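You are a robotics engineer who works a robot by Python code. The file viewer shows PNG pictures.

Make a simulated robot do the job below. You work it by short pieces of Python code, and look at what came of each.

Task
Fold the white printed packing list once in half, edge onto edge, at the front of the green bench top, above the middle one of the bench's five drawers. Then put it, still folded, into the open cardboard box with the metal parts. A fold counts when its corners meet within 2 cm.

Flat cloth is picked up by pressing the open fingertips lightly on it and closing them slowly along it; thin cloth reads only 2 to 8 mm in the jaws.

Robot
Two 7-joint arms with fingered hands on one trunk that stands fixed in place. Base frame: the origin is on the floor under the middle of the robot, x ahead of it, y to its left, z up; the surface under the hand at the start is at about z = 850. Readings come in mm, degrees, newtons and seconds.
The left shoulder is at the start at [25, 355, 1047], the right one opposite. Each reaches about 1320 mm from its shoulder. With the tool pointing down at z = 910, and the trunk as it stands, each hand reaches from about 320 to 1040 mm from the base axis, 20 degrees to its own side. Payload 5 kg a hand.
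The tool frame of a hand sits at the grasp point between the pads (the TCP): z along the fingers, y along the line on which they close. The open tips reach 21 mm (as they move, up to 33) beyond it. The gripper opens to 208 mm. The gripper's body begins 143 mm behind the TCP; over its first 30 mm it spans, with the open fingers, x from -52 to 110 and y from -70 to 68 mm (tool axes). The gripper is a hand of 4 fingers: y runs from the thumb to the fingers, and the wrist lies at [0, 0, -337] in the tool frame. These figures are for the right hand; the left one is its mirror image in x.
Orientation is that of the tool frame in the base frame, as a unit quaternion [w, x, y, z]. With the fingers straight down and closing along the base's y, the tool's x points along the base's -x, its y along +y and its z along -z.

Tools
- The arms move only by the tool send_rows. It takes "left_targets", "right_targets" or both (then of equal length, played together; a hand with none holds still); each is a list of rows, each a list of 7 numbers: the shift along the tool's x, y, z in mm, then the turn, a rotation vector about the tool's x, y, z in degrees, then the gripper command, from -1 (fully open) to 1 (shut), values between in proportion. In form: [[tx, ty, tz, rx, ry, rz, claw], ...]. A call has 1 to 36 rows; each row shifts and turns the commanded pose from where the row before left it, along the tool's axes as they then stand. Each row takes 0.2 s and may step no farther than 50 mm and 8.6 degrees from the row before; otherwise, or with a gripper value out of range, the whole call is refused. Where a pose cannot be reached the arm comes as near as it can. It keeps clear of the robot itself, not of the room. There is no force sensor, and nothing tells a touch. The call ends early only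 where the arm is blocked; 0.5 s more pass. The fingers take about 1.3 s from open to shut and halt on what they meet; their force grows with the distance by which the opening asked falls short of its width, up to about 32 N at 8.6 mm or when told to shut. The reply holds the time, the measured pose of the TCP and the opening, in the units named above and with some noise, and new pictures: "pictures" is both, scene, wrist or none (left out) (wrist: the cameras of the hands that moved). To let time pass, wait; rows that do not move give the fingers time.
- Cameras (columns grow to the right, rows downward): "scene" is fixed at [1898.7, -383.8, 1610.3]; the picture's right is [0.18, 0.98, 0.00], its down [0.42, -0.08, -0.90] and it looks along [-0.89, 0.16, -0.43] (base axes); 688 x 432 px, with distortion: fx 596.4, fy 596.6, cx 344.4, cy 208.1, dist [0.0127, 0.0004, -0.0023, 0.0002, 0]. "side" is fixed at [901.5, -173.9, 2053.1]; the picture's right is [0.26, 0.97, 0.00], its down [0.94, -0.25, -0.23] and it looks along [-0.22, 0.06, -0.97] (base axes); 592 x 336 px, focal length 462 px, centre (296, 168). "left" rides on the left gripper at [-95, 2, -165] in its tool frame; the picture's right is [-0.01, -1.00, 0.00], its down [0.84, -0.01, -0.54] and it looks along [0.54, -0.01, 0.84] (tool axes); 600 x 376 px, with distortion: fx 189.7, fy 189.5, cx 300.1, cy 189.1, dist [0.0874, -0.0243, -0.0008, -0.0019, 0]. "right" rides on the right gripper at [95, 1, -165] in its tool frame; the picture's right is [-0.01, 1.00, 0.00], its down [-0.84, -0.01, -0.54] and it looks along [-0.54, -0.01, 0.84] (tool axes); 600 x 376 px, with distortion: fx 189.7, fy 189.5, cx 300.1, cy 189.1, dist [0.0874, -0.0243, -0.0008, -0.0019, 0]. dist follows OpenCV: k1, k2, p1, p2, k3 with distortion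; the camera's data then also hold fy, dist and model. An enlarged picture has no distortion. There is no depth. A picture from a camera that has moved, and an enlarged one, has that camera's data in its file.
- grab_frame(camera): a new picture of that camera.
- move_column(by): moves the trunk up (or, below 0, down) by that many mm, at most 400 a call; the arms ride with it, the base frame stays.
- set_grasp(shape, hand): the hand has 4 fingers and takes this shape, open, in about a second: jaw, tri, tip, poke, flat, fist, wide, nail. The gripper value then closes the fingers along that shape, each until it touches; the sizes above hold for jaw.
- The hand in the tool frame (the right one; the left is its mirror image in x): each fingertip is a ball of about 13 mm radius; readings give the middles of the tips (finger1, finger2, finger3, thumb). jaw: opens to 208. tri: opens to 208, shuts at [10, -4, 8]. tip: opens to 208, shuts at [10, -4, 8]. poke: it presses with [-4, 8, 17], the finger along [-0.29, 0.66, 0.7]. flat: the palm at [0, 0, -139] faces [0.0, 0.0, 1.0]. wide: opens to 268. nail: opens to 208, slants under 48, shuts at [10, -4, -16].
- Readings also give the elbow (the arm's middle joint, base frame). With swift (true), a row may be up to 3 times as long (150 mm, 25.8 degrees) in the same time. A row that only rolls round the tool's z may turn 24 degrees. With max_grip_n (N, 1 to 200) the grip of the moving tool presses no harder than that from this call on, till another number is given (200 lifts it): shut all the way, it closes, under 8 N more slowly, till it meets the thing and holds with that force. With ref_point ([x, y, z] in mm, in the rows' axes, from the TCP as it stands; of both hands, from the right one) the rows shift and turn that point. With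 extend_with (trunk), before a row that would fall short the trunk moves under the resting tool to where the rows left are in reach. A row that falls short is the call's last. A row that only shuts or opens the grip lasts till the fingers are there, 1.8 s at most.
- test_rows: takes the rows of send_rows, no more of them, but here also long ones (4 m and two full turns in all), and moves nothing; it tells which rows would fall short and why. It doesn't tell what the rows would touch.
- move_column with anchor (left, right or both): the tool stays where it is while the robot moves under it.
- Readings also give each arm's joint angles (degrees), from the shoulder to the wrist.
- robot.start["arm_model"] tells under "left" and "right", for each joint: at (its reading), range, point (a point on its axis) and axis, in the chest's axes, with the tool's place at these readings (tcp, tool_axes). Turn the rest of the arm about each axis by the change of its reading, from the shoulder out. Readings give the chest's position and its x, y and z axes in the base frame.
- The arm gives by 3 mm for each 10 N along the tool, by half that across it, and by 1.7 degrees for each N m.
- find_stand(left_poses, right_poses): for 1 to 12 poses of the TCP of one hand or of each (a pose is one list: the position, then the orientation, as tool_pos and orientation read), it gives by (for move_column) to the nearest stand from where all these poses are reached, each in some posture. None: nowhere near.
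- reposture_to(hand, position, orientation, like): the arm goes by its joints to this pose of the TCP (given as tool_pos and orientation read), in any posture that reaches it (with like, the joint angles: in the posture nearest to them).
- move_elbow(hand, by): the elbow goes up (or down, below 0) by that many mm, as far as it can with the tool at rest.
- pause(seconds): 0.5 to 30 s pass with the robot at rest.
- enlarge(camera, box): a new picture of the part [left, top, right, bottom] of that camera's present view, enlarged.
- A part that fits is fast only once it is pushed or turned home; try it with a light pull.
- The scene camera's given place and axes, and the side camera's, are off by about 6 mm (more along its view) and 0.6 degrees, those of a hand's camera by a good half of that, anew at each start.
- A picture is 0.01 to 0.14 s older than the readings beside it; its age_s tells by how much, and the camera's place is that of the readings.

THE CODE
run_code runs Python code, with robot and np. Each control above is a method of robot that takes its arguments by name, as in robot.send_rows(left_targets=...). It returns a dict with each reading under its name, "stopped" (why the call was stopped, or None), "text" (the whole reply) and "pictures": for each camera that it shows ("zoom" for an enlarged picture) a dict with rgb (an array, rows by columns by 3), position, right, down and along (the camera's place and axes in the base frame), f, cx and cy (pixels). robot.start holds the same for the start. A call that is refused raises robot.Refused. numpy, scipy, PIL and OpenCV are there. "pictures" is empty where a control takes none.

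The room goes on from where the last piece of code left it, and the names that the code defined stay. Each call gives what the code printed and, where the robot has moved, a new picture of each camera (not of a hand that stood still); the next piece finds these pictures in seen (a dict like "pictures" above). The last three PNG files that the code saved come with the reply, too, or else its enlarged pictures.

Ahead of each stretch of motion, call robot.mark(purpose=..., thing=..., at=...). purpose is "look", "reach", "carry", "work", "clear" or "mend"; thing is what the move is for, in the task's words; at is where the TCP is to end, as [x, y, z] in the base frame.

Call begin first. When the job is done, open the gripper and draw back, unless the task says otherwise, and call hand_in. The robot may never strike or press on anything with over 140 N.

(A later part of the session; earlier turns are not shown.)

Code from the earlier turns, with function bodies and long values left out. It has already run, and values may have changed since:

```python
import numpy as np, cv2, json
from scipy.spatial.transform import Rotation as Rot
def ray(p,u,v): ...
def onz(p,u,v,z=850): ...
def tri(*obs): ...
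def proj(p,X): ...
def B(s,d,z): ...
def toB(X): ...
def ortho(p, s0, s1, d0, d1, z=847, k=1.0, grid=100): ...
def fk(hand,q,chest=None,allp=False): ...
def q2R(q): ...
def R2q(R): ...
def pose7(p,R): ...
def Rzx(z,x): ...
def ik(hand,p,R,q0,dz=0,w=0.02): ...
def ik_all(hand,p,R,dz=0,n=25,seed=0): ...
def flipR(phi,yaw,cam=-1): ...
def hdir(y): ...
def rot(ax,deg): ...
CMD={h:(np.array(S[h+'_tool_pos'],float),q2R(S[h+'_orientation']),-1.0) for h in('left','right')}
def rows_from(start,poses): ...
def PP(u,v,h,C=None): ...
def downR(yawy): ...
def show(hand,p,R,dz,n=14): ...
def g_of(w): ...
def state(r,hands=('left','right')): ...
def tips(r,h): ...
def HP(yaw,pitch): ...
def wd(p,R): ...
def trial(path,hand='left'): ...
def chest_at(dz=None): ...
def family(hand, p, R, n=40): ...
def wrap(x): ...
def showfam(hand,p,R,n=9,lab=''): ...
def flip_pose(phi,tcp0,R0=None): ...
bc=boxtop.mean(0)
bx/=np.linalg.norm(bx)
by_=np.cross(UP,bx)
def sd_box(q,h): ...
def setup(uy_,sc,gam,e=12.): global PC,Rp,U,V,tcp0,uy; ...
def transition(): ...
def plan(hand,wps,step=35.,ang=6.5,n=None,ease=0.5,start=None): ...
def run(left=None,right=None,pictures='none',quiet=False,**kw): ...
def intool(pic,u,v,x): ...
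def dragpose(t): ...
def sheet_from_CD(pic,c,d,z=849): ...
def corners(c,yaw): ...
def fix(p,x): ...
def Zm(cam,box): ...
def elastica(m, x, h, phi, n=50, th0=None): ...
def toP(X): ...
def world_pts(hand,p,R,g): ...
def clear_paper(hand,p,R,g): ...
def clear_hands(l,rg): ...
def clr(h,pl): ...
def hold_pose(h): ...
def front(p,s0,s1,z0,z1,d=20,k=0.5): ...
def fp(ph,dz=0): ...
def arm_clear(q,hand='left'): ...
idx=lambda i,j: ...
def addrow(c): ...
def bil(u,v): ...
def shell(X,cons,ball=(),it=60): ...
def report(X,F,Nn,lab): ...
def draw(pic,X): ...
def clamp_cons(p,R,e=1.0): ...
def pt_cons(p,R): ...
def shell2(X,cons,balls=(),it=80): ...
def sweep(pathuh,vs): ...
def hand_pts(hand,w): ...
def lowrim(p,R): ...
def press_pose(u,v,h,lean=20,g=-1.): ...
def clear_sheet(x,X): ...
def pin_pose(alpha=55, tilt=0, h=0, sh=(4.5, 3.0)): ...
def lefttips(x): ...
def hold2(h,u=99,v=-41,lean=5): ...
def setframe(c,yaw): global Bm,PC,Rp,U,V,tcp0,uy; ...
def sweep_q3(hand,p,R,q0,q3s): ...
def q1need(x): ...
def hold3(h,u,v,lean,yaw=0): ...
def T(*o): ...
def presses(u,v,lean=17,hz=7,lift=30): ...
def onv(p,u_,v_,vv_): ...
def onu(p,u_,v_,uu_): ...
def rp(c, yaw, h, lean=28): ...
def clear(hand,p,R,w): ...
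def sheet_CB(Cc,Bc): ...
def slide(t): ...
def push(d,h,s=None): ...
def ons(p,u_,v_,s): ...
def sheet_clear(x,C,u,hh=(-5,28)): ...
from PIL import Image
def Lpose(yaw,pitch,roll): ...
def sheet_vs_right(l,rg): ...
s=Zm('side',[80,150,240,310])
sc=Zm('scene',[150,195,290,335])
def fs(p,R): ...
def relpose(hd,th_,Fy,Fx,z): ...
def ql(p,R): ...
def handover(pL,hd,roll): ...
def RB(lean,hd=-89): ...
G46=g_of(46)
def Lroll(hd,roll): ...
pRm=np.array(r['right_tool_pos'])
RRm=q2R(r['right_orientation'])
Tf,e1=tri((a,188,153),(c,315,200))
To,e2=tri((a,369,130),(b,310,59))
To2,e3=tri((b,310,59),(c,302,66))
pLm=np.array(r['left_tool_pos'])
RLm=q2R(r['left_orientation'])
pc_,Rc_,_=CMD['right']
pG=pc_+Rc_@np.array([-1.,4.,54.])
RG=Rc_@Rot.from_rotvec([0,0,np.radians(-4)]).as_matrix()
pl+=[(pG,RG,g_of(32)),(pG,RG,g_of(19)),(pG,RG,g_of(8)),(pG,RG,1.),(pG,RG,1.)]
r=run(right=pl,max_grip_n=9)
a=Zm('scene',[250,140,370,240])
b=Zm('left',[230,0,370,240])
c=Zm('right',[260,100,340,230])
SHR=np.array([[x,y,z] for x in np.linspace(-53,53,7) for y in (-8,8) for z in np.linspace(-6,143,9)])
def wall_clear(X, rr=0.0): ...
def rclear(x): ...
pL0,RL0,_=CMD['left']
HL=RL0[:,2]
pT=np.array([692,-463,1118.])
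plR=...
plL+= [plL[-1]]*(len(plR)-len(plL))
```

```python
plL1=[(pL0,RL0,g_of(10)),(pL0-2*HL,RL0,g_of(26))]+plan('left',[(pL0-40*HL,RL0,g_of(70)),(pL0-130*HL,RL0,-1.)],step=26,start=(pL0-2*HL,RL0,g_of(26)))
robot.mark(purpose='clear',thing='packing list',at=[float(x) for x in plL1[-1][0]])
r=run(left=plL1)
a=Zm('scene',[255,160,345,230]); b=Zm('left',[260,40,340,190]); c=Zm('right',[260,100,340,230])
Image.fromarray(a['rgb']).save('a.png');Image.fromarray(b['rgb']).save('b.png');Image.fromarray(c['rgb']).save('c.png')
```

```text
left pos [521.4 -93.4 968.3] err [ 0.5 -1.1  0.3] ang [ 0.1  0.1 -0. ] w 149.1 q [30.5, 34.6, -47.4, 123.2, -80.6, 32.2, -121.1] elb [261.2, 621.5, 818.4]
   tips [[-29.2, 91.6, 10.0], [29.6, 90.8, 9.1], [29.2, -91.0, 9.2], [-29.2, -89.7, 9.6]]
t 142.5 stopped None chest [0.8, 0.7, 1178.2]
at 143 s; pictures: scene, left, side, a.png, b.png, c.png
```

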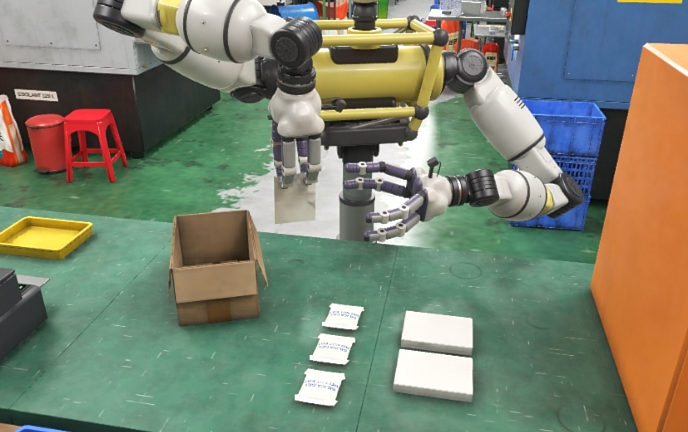

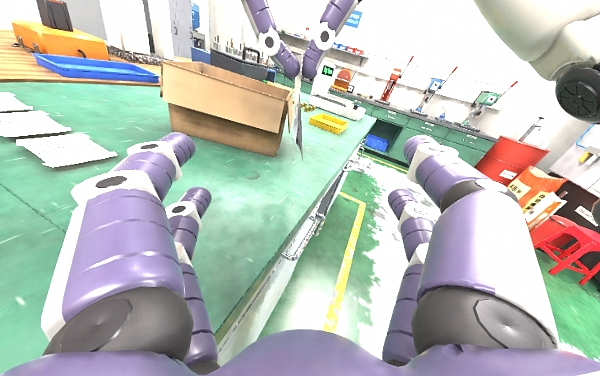

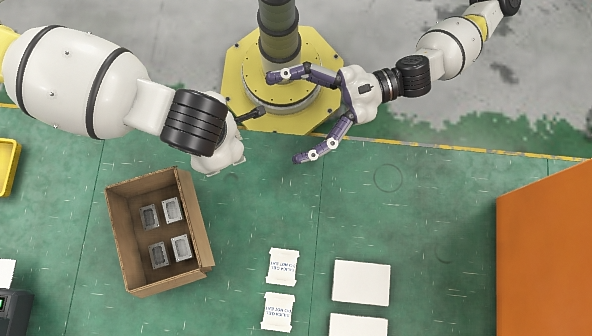

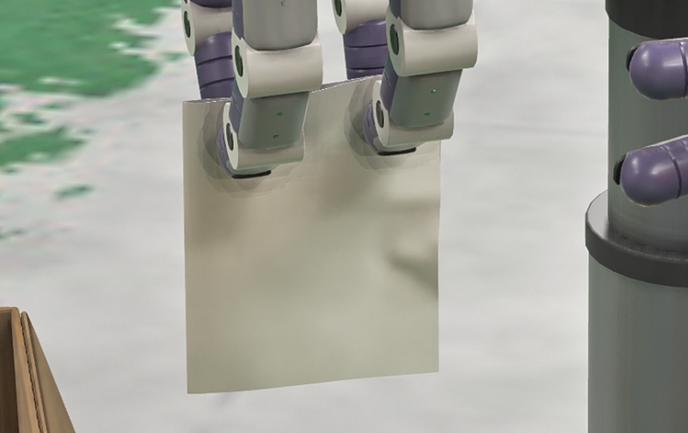

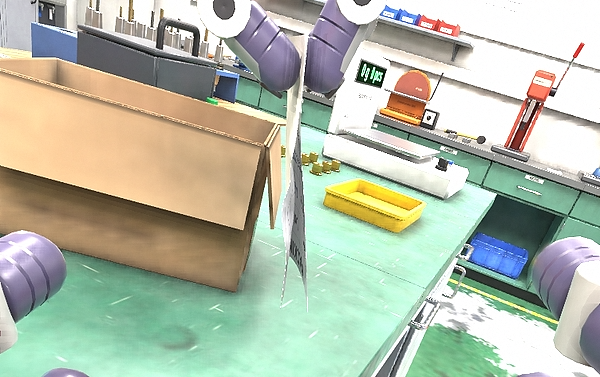

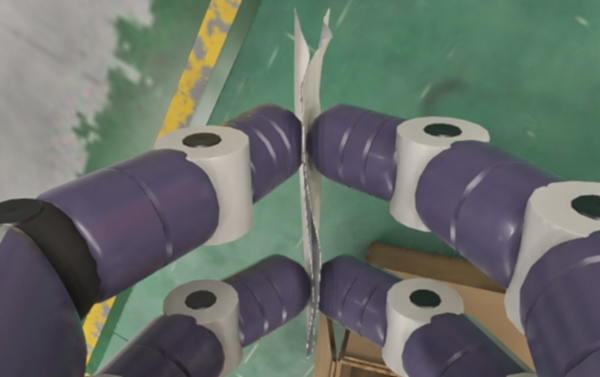

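```python
pRm=np.array(r['right_tool_pos']); RRm=q2R(r['right_orientation'])
X,e=tri((a,439,372),(b,282,305)); print(X,e,((X-pRm)@RRm).round(1))
o,d=ray(a,187,393); t=((pRm+3*RRm[:,1]-o)@RRm[:,1])/(d@RRm[:,1]); print(((o+t*d-pRm)@RRm).round(1))
lean=28; Rend=RB(lean,-88.5)
edge=np.array([648,-464,882.])
pE=edge-141*Rend[:,2]; print(pE)
off=np.array([1,0,3.5])
plR=plan('right',[(pG+[14,-8,62],RB(14,-88),1.),(np.array([610,-320,1158.]),RB(13),1.),(np.array([676,-440,1160.]),RB(13),1.),(np.array([690,-463,1135.]),RB(14),1.),(np.array([703,-463,1070.]),RB(21),1.),(pE-off+[0,0,8],Rend,1.)],step=26)
print(len(plR),trial(plR,'right'))
print([rclear(x) for x in plR])
print([np.round(x[0]+141*x[1][:,2]).astype(int).tolist() for x in plR[-9:]])
for w in (0,20,36,60): print(w,[rclear((pE+dx,Rend,g_of(w)))[0] for dx in (np.zeros(3),np.array([15,0,5]),np.array([30,0,15]),np.array([40,0,30]))])
```

```text
[ 533.2 -215.8  927.1] [1.6, 1.6] [ 52.6  12.8 142.5]
[-51.    3.  143.8]
[ 714.2 -462.3 1006.5]
20 every row is in reach
[(86, 43), (98, 43), (111, 41), (122, 38), (132, 25), (140, 22), (142, 26), (143, 26), (144, 27), (144, 27), (144, 27), (146, 27), (134, 24), (115, 24), (93, 24), (73, 24), (58, 24), (46, 24), (39, 24), (35, 24)]
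[[645, -442, 1023], [654, -461, 1006], [656, -464, 986], [654, -464, 964], [653, -464, 943], [651, -464, 925], [650, -464, 910], [648, -464, 897], [647, -464, 886]]
0 [34, 32, 32, 38]
20 [31, 25, 24, 29]
36 [27, 21, 19, 24]
60 [22, 15, 12, 19]
at 143 s; pictures: scene, left, side
```

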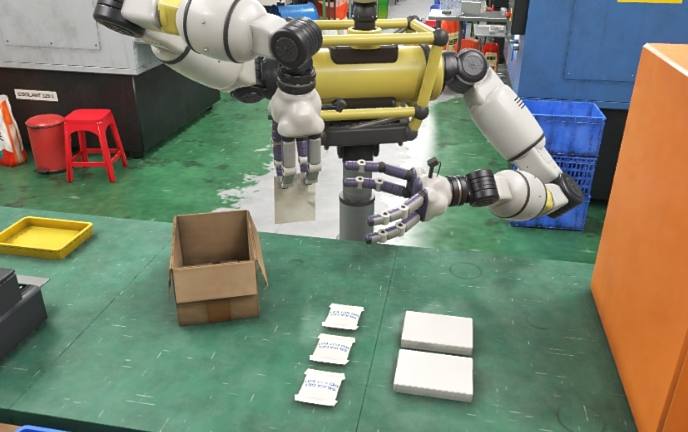

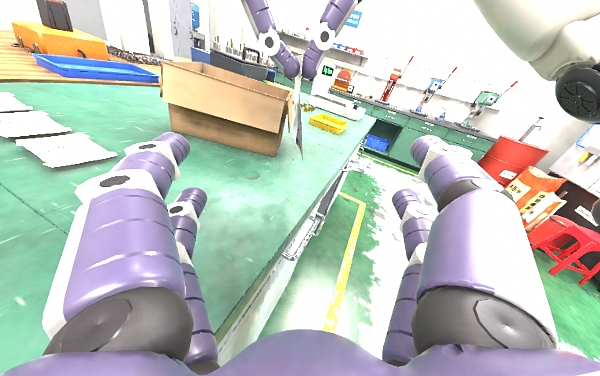

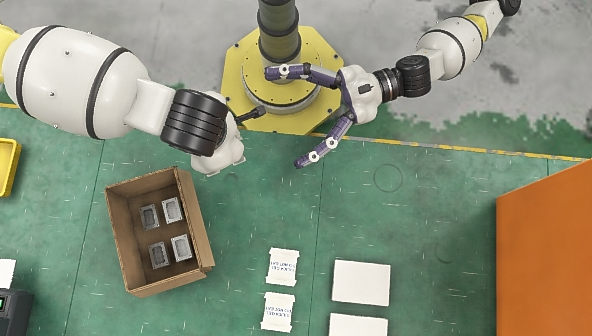

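```python
pE2=np.array([716,-462.5,1017.])
plR=plan('right',[(pG+[14,-8,62],RB(14,-88),1.),(np.array([610,-320,1160.]),RB(13),1.),(np.array([676,-440,1161.]),RB(13),1.),(np.array([690,-463,1136.]),RB(14),1.),(np.array([704,-463,1072.]),RB(21),1.),(pE2,Rend,1.)],step=26)
print(len(plR),trial(plR,'right'),np.min([rclear(x) for x in plR],0))
robot.mark(purpose='carry',thing='packing list',at=[float(x) for x in pE2])
r=run(right=plR)
a=Zm('scene',[150,170,290,300]); b=Zm('side',[80,150,240,310]); c=Zm('right',[220,70,380,240])
Image.fromarray(a['rgb']).save('a.png');Image.fromarray(b['rgb']).save('b.png');Image.fromarray(c['rgb']).save('c.png')
```

```text
20 every row is in reach [37 23]
right pos [ 714.8 -460.7 1018.4] err [-1.2  1.8  1.4] ang [0.2 0.3 0. ] w 0.1 q [-64.4, 146.8, 56.8, 63.7, -52.1, 110.1, -157.4] elb [426.9, -608.7, 1347.3]
   tips [[29.5, 12.7, 10.1], [-29.3, 13.4, 10.3], [-29.2, -11.2, 10.0], [28.6, -12.0, 11.2]]
t 147.5 stopped None chest [1.0, 1.1, 1178.4]
at 148 s; pictures: scene, right, left, side, a.png, b.png, c.png
```

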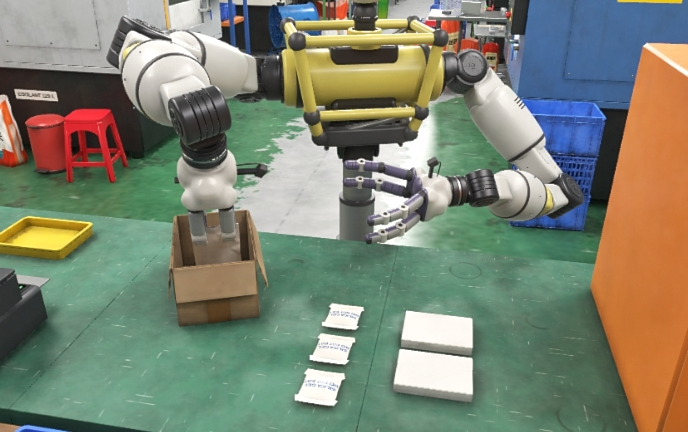

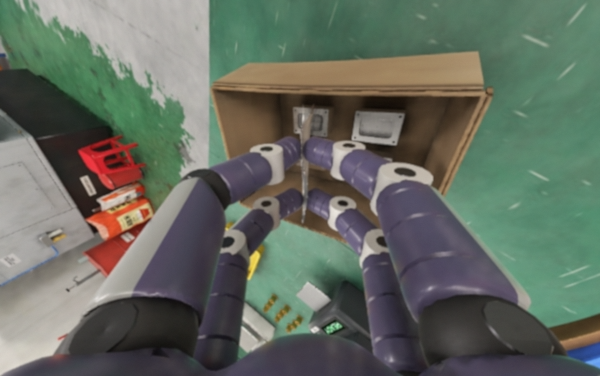

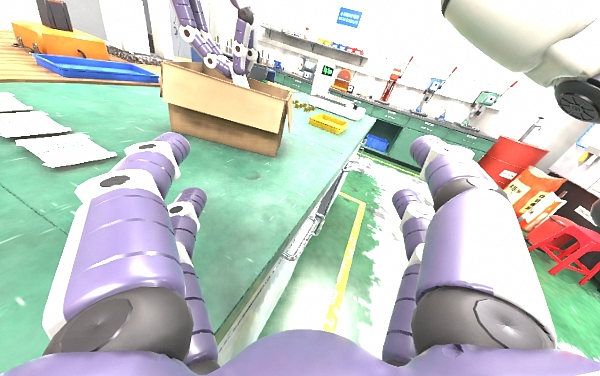

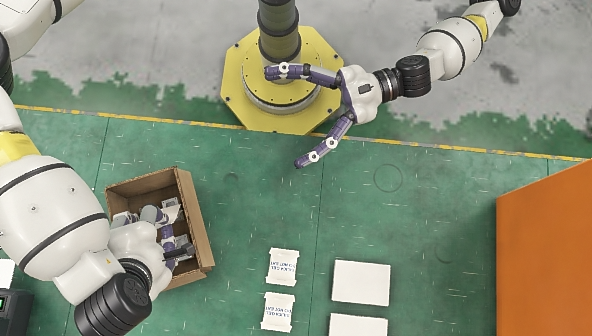

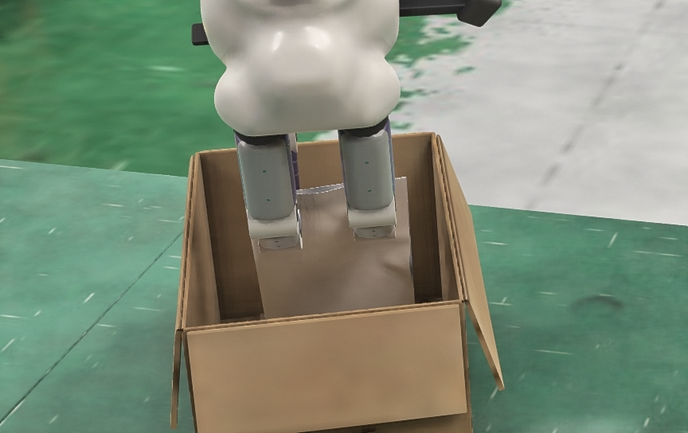

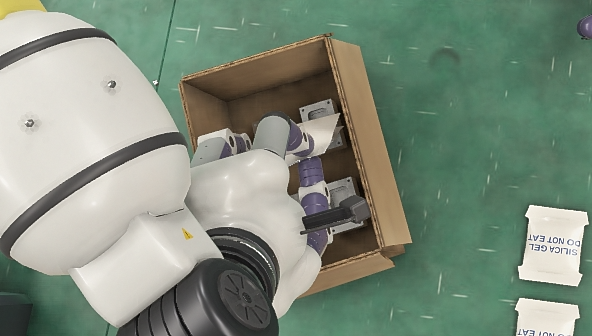

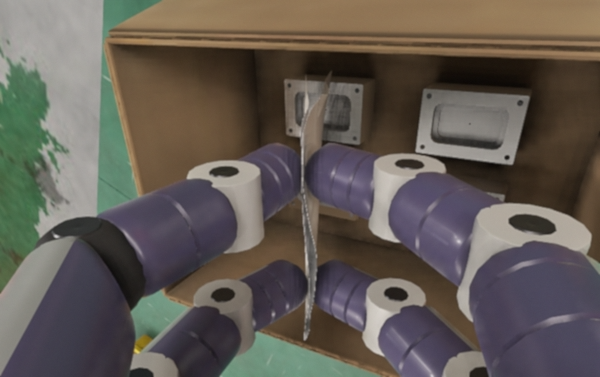

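```python
pRm=np.array(r['right_tool_pos']); RRm=q2R(r['right_orientation'])
for uc,us in [((284,79),(332,98)),((363,83),(342,146)),((361,144),(308,156)),((285,136),(299,108)),((422,89),(351,177)),((415,153),(318,187))]:
    print(tri((c,*uc),(s,*us)))
for uv in [(306,71),(331,71)]:
    o,d=ray(c,*uv); t=(143-(o-pRm)@RRm[:,2])/(d@RRm[:,2]); X=o+t*d; print(X.round(1),((X-pRm)@RRm).round(1))
print(tri((c,331,71),(b,340,113)))
```

```text
(array([ 622.2, -420.9,  870.7]), [3.7, 3.7])
(array([ 683.1, -419.9,  868.4]), [2.0, 2.0])
(array([ 685.8, -461.2,  871.7]), [1.7, 1.7])
(array([ 627.3, -459.9,  880.8]), [3.5, 3.5])
(array([ 720. , -421.8,  851.2]), [3.1, 3.1])
(array([ 732.9, -447.6,  910.9]), [2.8, 2.8])
[ 650.1 -414.1  890.3] [ 47.9   5.  143. ]
[ 664.8 -413.9  882.4] [ 47.6  21.7 143. ]
(array([ 627.3, -427.6,  798.4]), [1.4, 1.4])
at 148 s; pictures: none, as the robot has not moved
```

```python
for ua,us in [((266,213),(252,123)),((319,209),(286,113)),((345,204),(299,108)),((397,201),(332,98))]:
    print(tri((sc,*ua),(s,*us)))
print(tri((sc,397,201),(c,284,79)),tri((sc,345,204),(c,285,136)))
pD=pE2+[1,-1.5,-8.]
zR=Rend[:,2]
plD=[(pE2+[0.5,-0.7,-4],Rend,1.),(pD,Rend,1.),(pD,Rend,g_of(8)),(pD,Rend,g_of(20)),(pD,Rend,g_of(32))]
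plD+=plan('right',[(pD+[10,0,22],RB(25,-88.5),g_of(40)),(pD+[14,0,55],RB(20,-88.5),g_of(44))],step=14,start=plD[-1])
print(len(plD),trial(plD,'right'),[rclear(x)[0] for x in plD])
# lower fingertip against the arc of the sheet's top edge
foot=np.array([657,881.])
for p,R,g in plD:
    w=104*(1-g); t=p+R@np.array([0,13+w/2,8]); print(round(float(np.linalg.norm(t[[0,2]]-foot))-13),round(float(np.degrees(np.arctan2(t[2]-foot[1],t[0]-foot[0])))),end=' | ')
```

```text
(array([ 629.3, -516.5,  880.2]), [1.1, 1.1])
(array([ 627.5, -475.6,  878.6]), [2.1, 2.1])
(array([ 626.3, -457. ,  880.9]), [0.7, 0.7])
(array([ 624. , -416.8,  878.4]), [1.2, 1.2])
(array([ 629.3, -420. ,  882.6]), [2.3, 2.3]) (array([ 631.7, -459.4,  885.5]), [2.3, 2.3])
10 every row is in reach [37, 36, 35, 31, 27, 31, 37, 45, 53, 59]
124 61 | 120 59 | 121 58 | 121 55 | 122 53 | 132 53 | 145 53 | 159 55 | 172 56 | 181 58 |
at 148 s; pictures: scene, side
```

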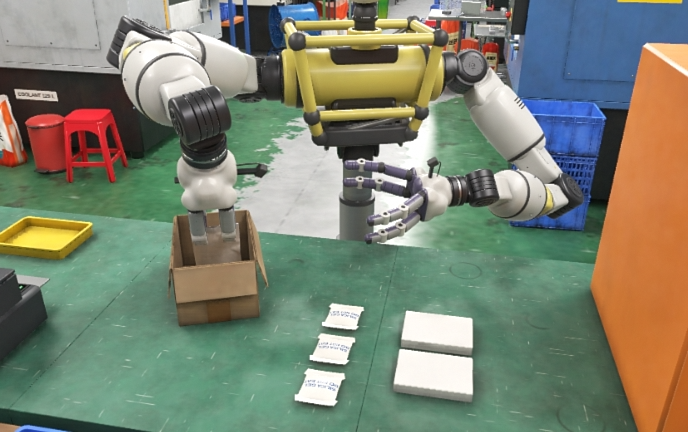

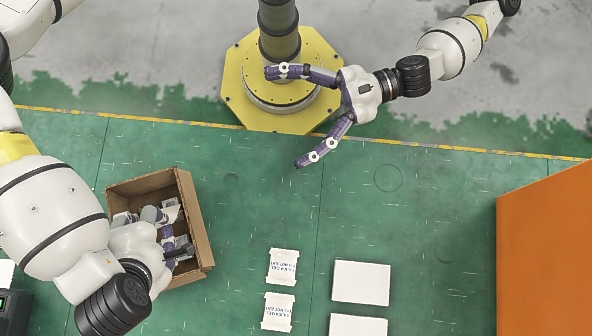

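```python
robot.mark(purpose='carry',thing='packing list',at=[float(x) for x in pD])
r=run(right=plD[:2],quiet=True)
print(r['stopped'],r['right_tool_pos'])
if not r['stopped']:
    robot.mark(purpose='clear',thing='packing list',at=[float(x) for x in plD[-1][0]])
    r=run(right=plD[2:])
a=Zm('scene',[150,170,290,300]); b=Zm('side',[80,150,240,310]); c=Zm('right',[220,70,380,240])
Image.fromarray(a['rgb']).save('a.png');Image.fromarray(b['rgb']).save('b.png');Image.fromarray(c['rgb']).save('c.png')
```

```text
None [715.7, -462.9, 1010.0]
right pos [ 729.7 -461.9 1065.2] err [-1.3  2.1  1.2] ang [0.  0.1 0.1] w 43.3 q [-59.7, 144.5, 58.3, 67.4, -54.7, 106.6, -155.9] elb [403.2, -623.7, 1376.7]
   tips [[28.6, 35.0, 8.9], [-28.8, 33.5, 7.9], [-28.1, -34.8, 8.6], [29.3, -35.3, 9.4]]
t 151.5 stopped None chest [1.3, -0.1, 1178.1]
at 152 s; pictures: scene, right, side, a.png, b.png, c.png
```

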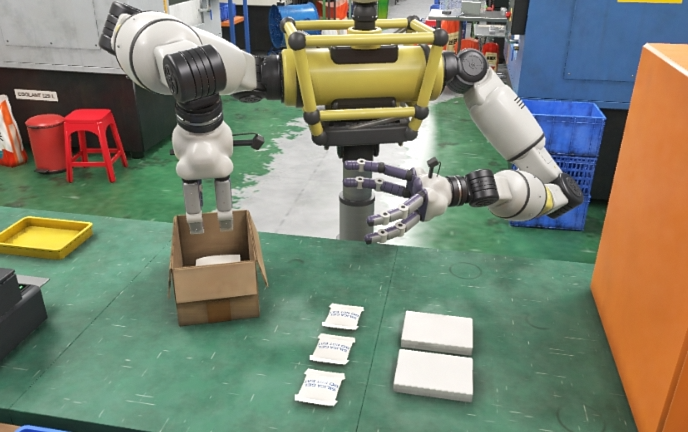

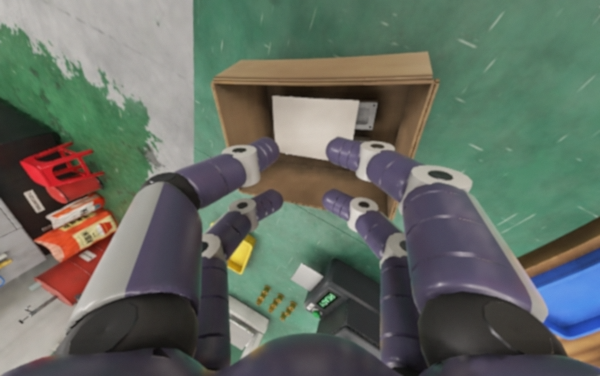

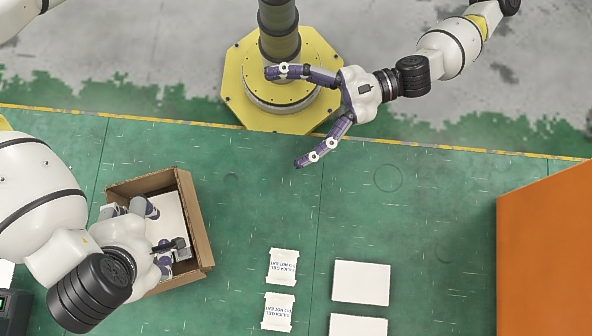

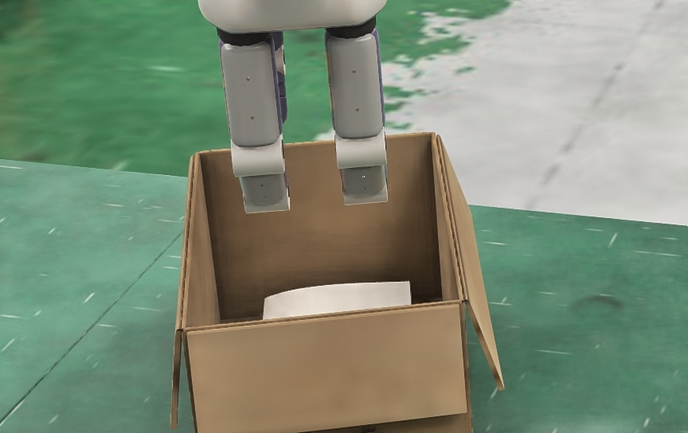

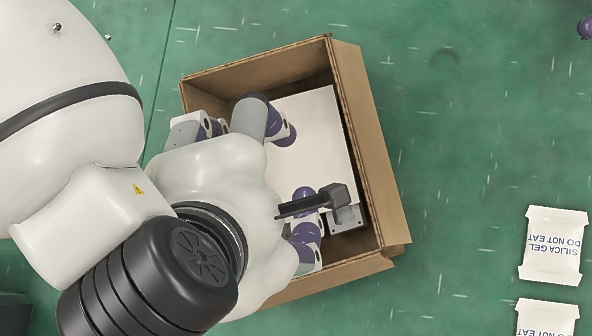

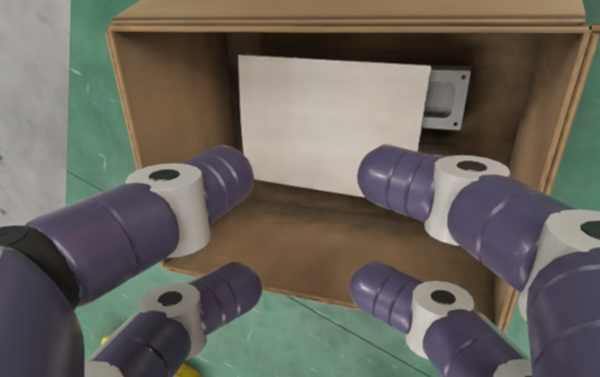

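```python
print('open near',tri((a,410,281),(b,332,85),(c,238,55)))
print('fold near',onz(a,264,297,881))
print('open far on z=882',onz(c,431,66,882))
c1=Zm('right',[262,88,292,108]); c2=Zm('right',[345,90,375,110]); a2=Zm('scene',[190,245,250,275])
Image.fromarray(a2['rgb']).save('a.png');Image.fromarray(c1['rgb']).save('b.png');Image.fromarray(c2['rgb']).save('c.png')
print(c['position'])
```

```text
open near (array([ 611.7, -412.8,  886.2]), [2.0, 2.6, 4.4])
fold near [ 607.9 -515.7  881. ]
open far on z=882 [ 761.7 -415.8  882. ]
[ 787.  -366.7 1220. ]
at 152 s; pictures: a.png, b.png, c.png
```

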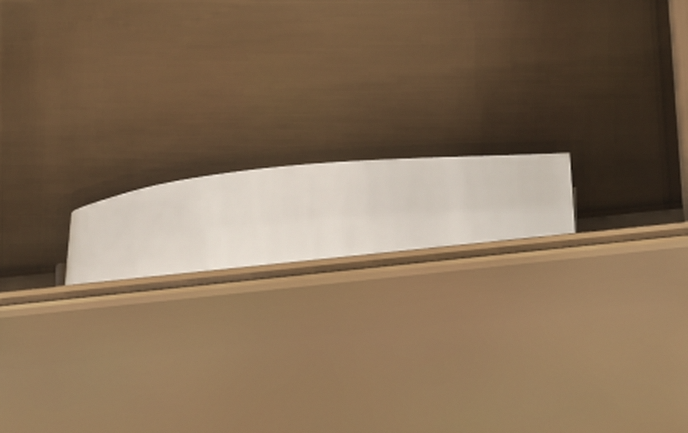

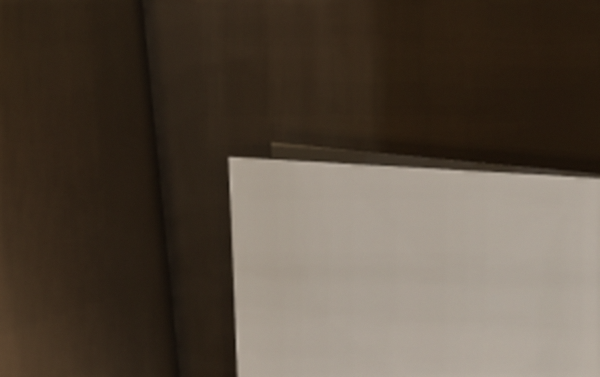

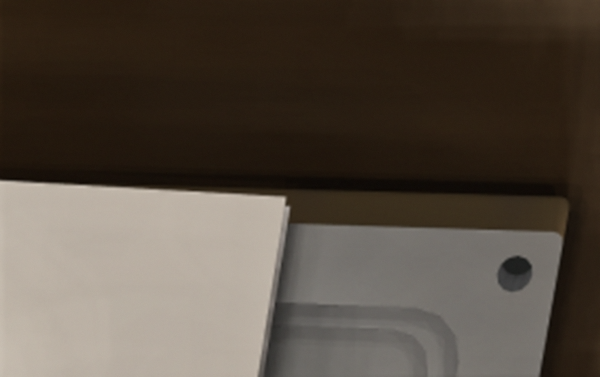

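```python
Xu,eu=tri((a2,569,153),(c1,228,156)); Xl,el=tri((a2,575,187),(c1,271,143))
print(Xu,eu,Xl,el,np.linalg.norm(Xu-Xl))
print(onz(c2,286,197,882),onz(c2,290,207,881))
p0,R0,_=CMD['right']
plB=plan('right',[(p0+[-25,0,50],RB(14,-88.5),g_of(110)),(np.array([560,-470,1175.]),RB(10,-88.5),-1.),(np.array([470,-480,1175.]),RB(10,-88.5),-1.)],step=32)
print(len(plB),trial(plB,'right'),[rclear(x)[0] for x in plB],min(clear_hands(CMD['left'],x) for x in plB))
```

```text
[ 615.9 -413.8  889.4] [2.5, 2.5] [ 617.7 -413.1  882.1] [2.6, 2.6] 7.551158851461116
[ 761.2 -415.9  882. ] [ 761.7 -416.9  881. ]
12 every row is in reach [70, 85, 100, 113, 127, 139, 147, 149, 149, 144, 142, 141] 338.0
at 152 s; pictures: scene, side
```

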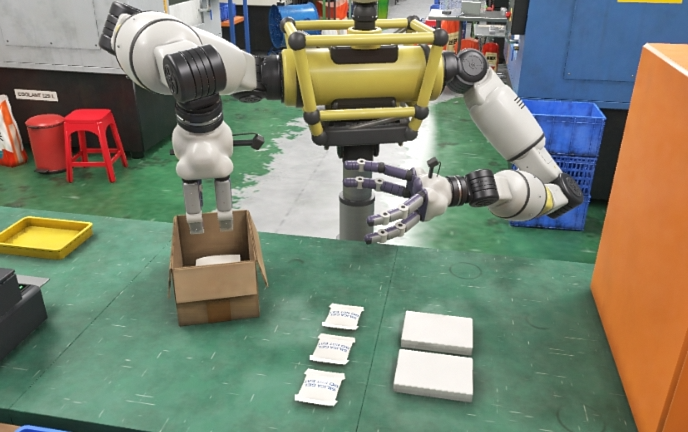

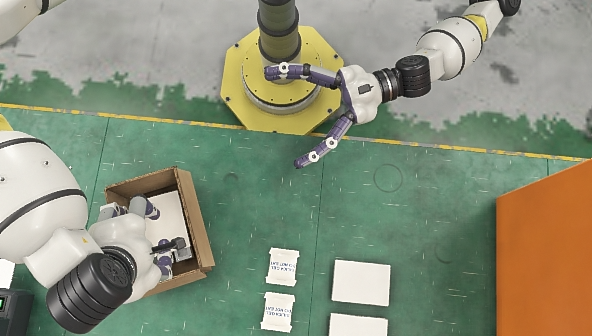

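```python
plB=plan('right',[(p0+[-28,0,48],RB(15,-88.5),g_of(110)),(np.array([600,-468,1155.]),RB(12,-88.5),-1.),(np.array([500,-475,1160.]),RB(12,-88.5),-1.)],step=32)
print(len(plB),trial(plB,'right'),min(rclear(x)[0] for x in plB))
robot.mark(purpose='clear',thing='packing list',at=[float(x) for x in plB[-1][0]])
r=run(right=plB)
a=Zm('scene',[150,195,290,335]); b=Zm('side',[80,150,240,310])
Image.fromarray(a['rgb']).save('a.png');Image.fromarray(b['rgb']).save('b.png')
s0=robot.start['pictures']; Image.fromarray(np.vstack([s0['scene']['rgb'],robot.grab_frame(camera='scene')['pictures']['scene']['rgb']])).save('c.png')
```

```text
10 every row is in reach 71
right pos [ 500.  -474.3 1163.2] err [0.  0.7 3.2] ang [ 0.3 -0.2  0.1] w 207.8 q [-33.6, 123.1, 55.7, 106.8, -50.8, 105.6, -137.1] elb [207.4, -767.0, 1418.0]
   tips [[28.6, 117.1, 8.7], [-29.0, 117.1, 8.0], [-28.7, -117.0, 8.7], [30.9, -117.7, 8.4]]
t 154.0 stopped None chest [1.4, 0.7, 1175.0]
at 154 s; pictures: scene, right, side, a.png, b.png, c.png
```

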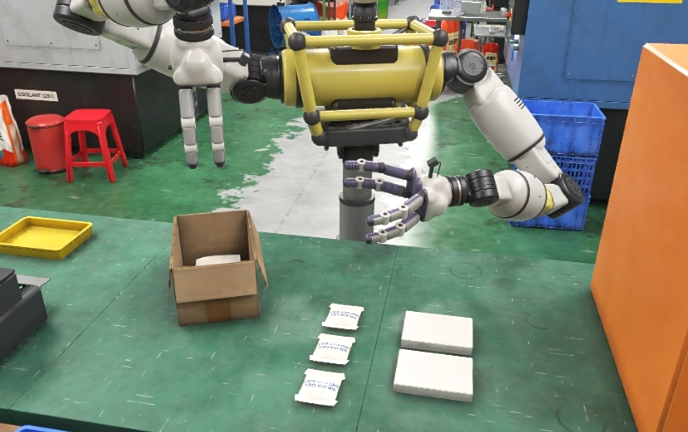

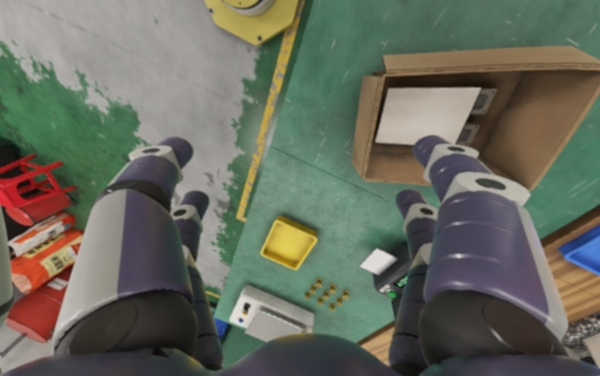

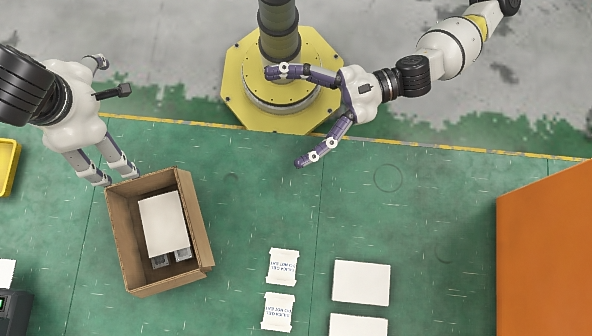

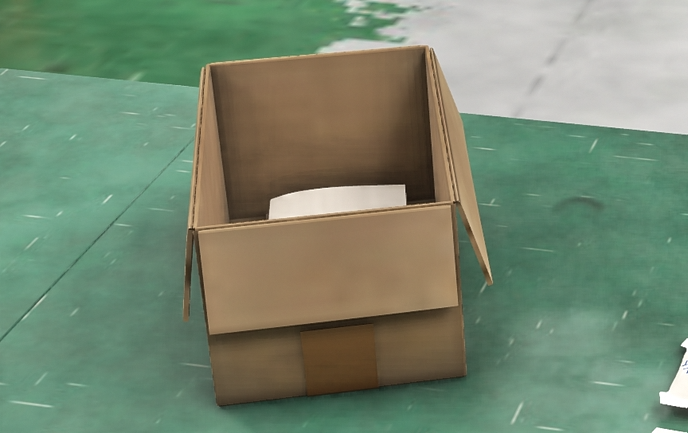

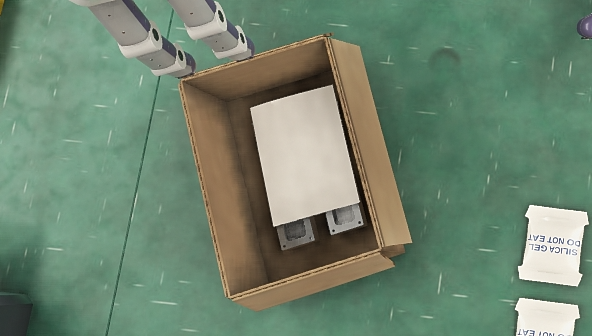

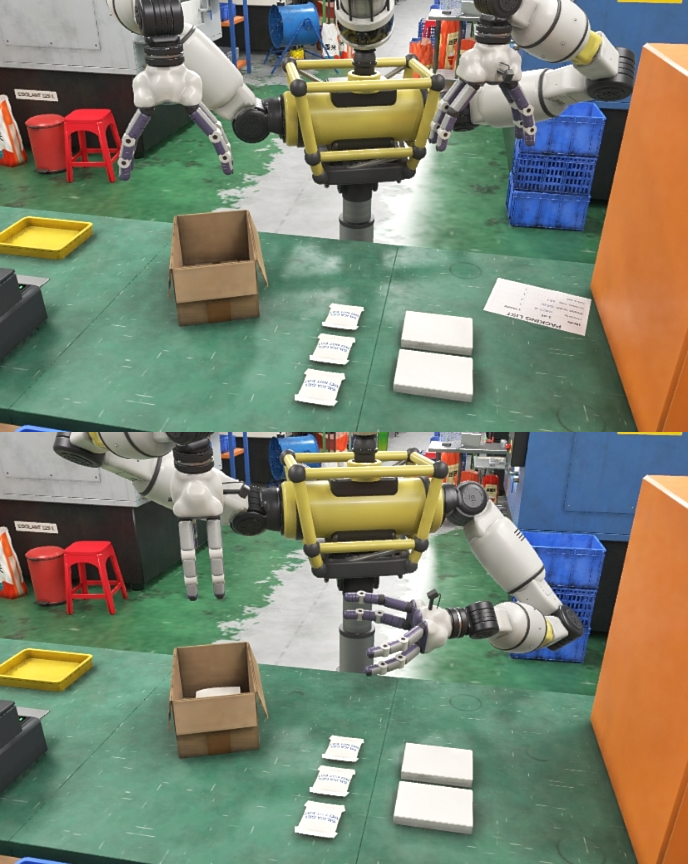

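Request:
hand_in()

```text
Handed in.
```

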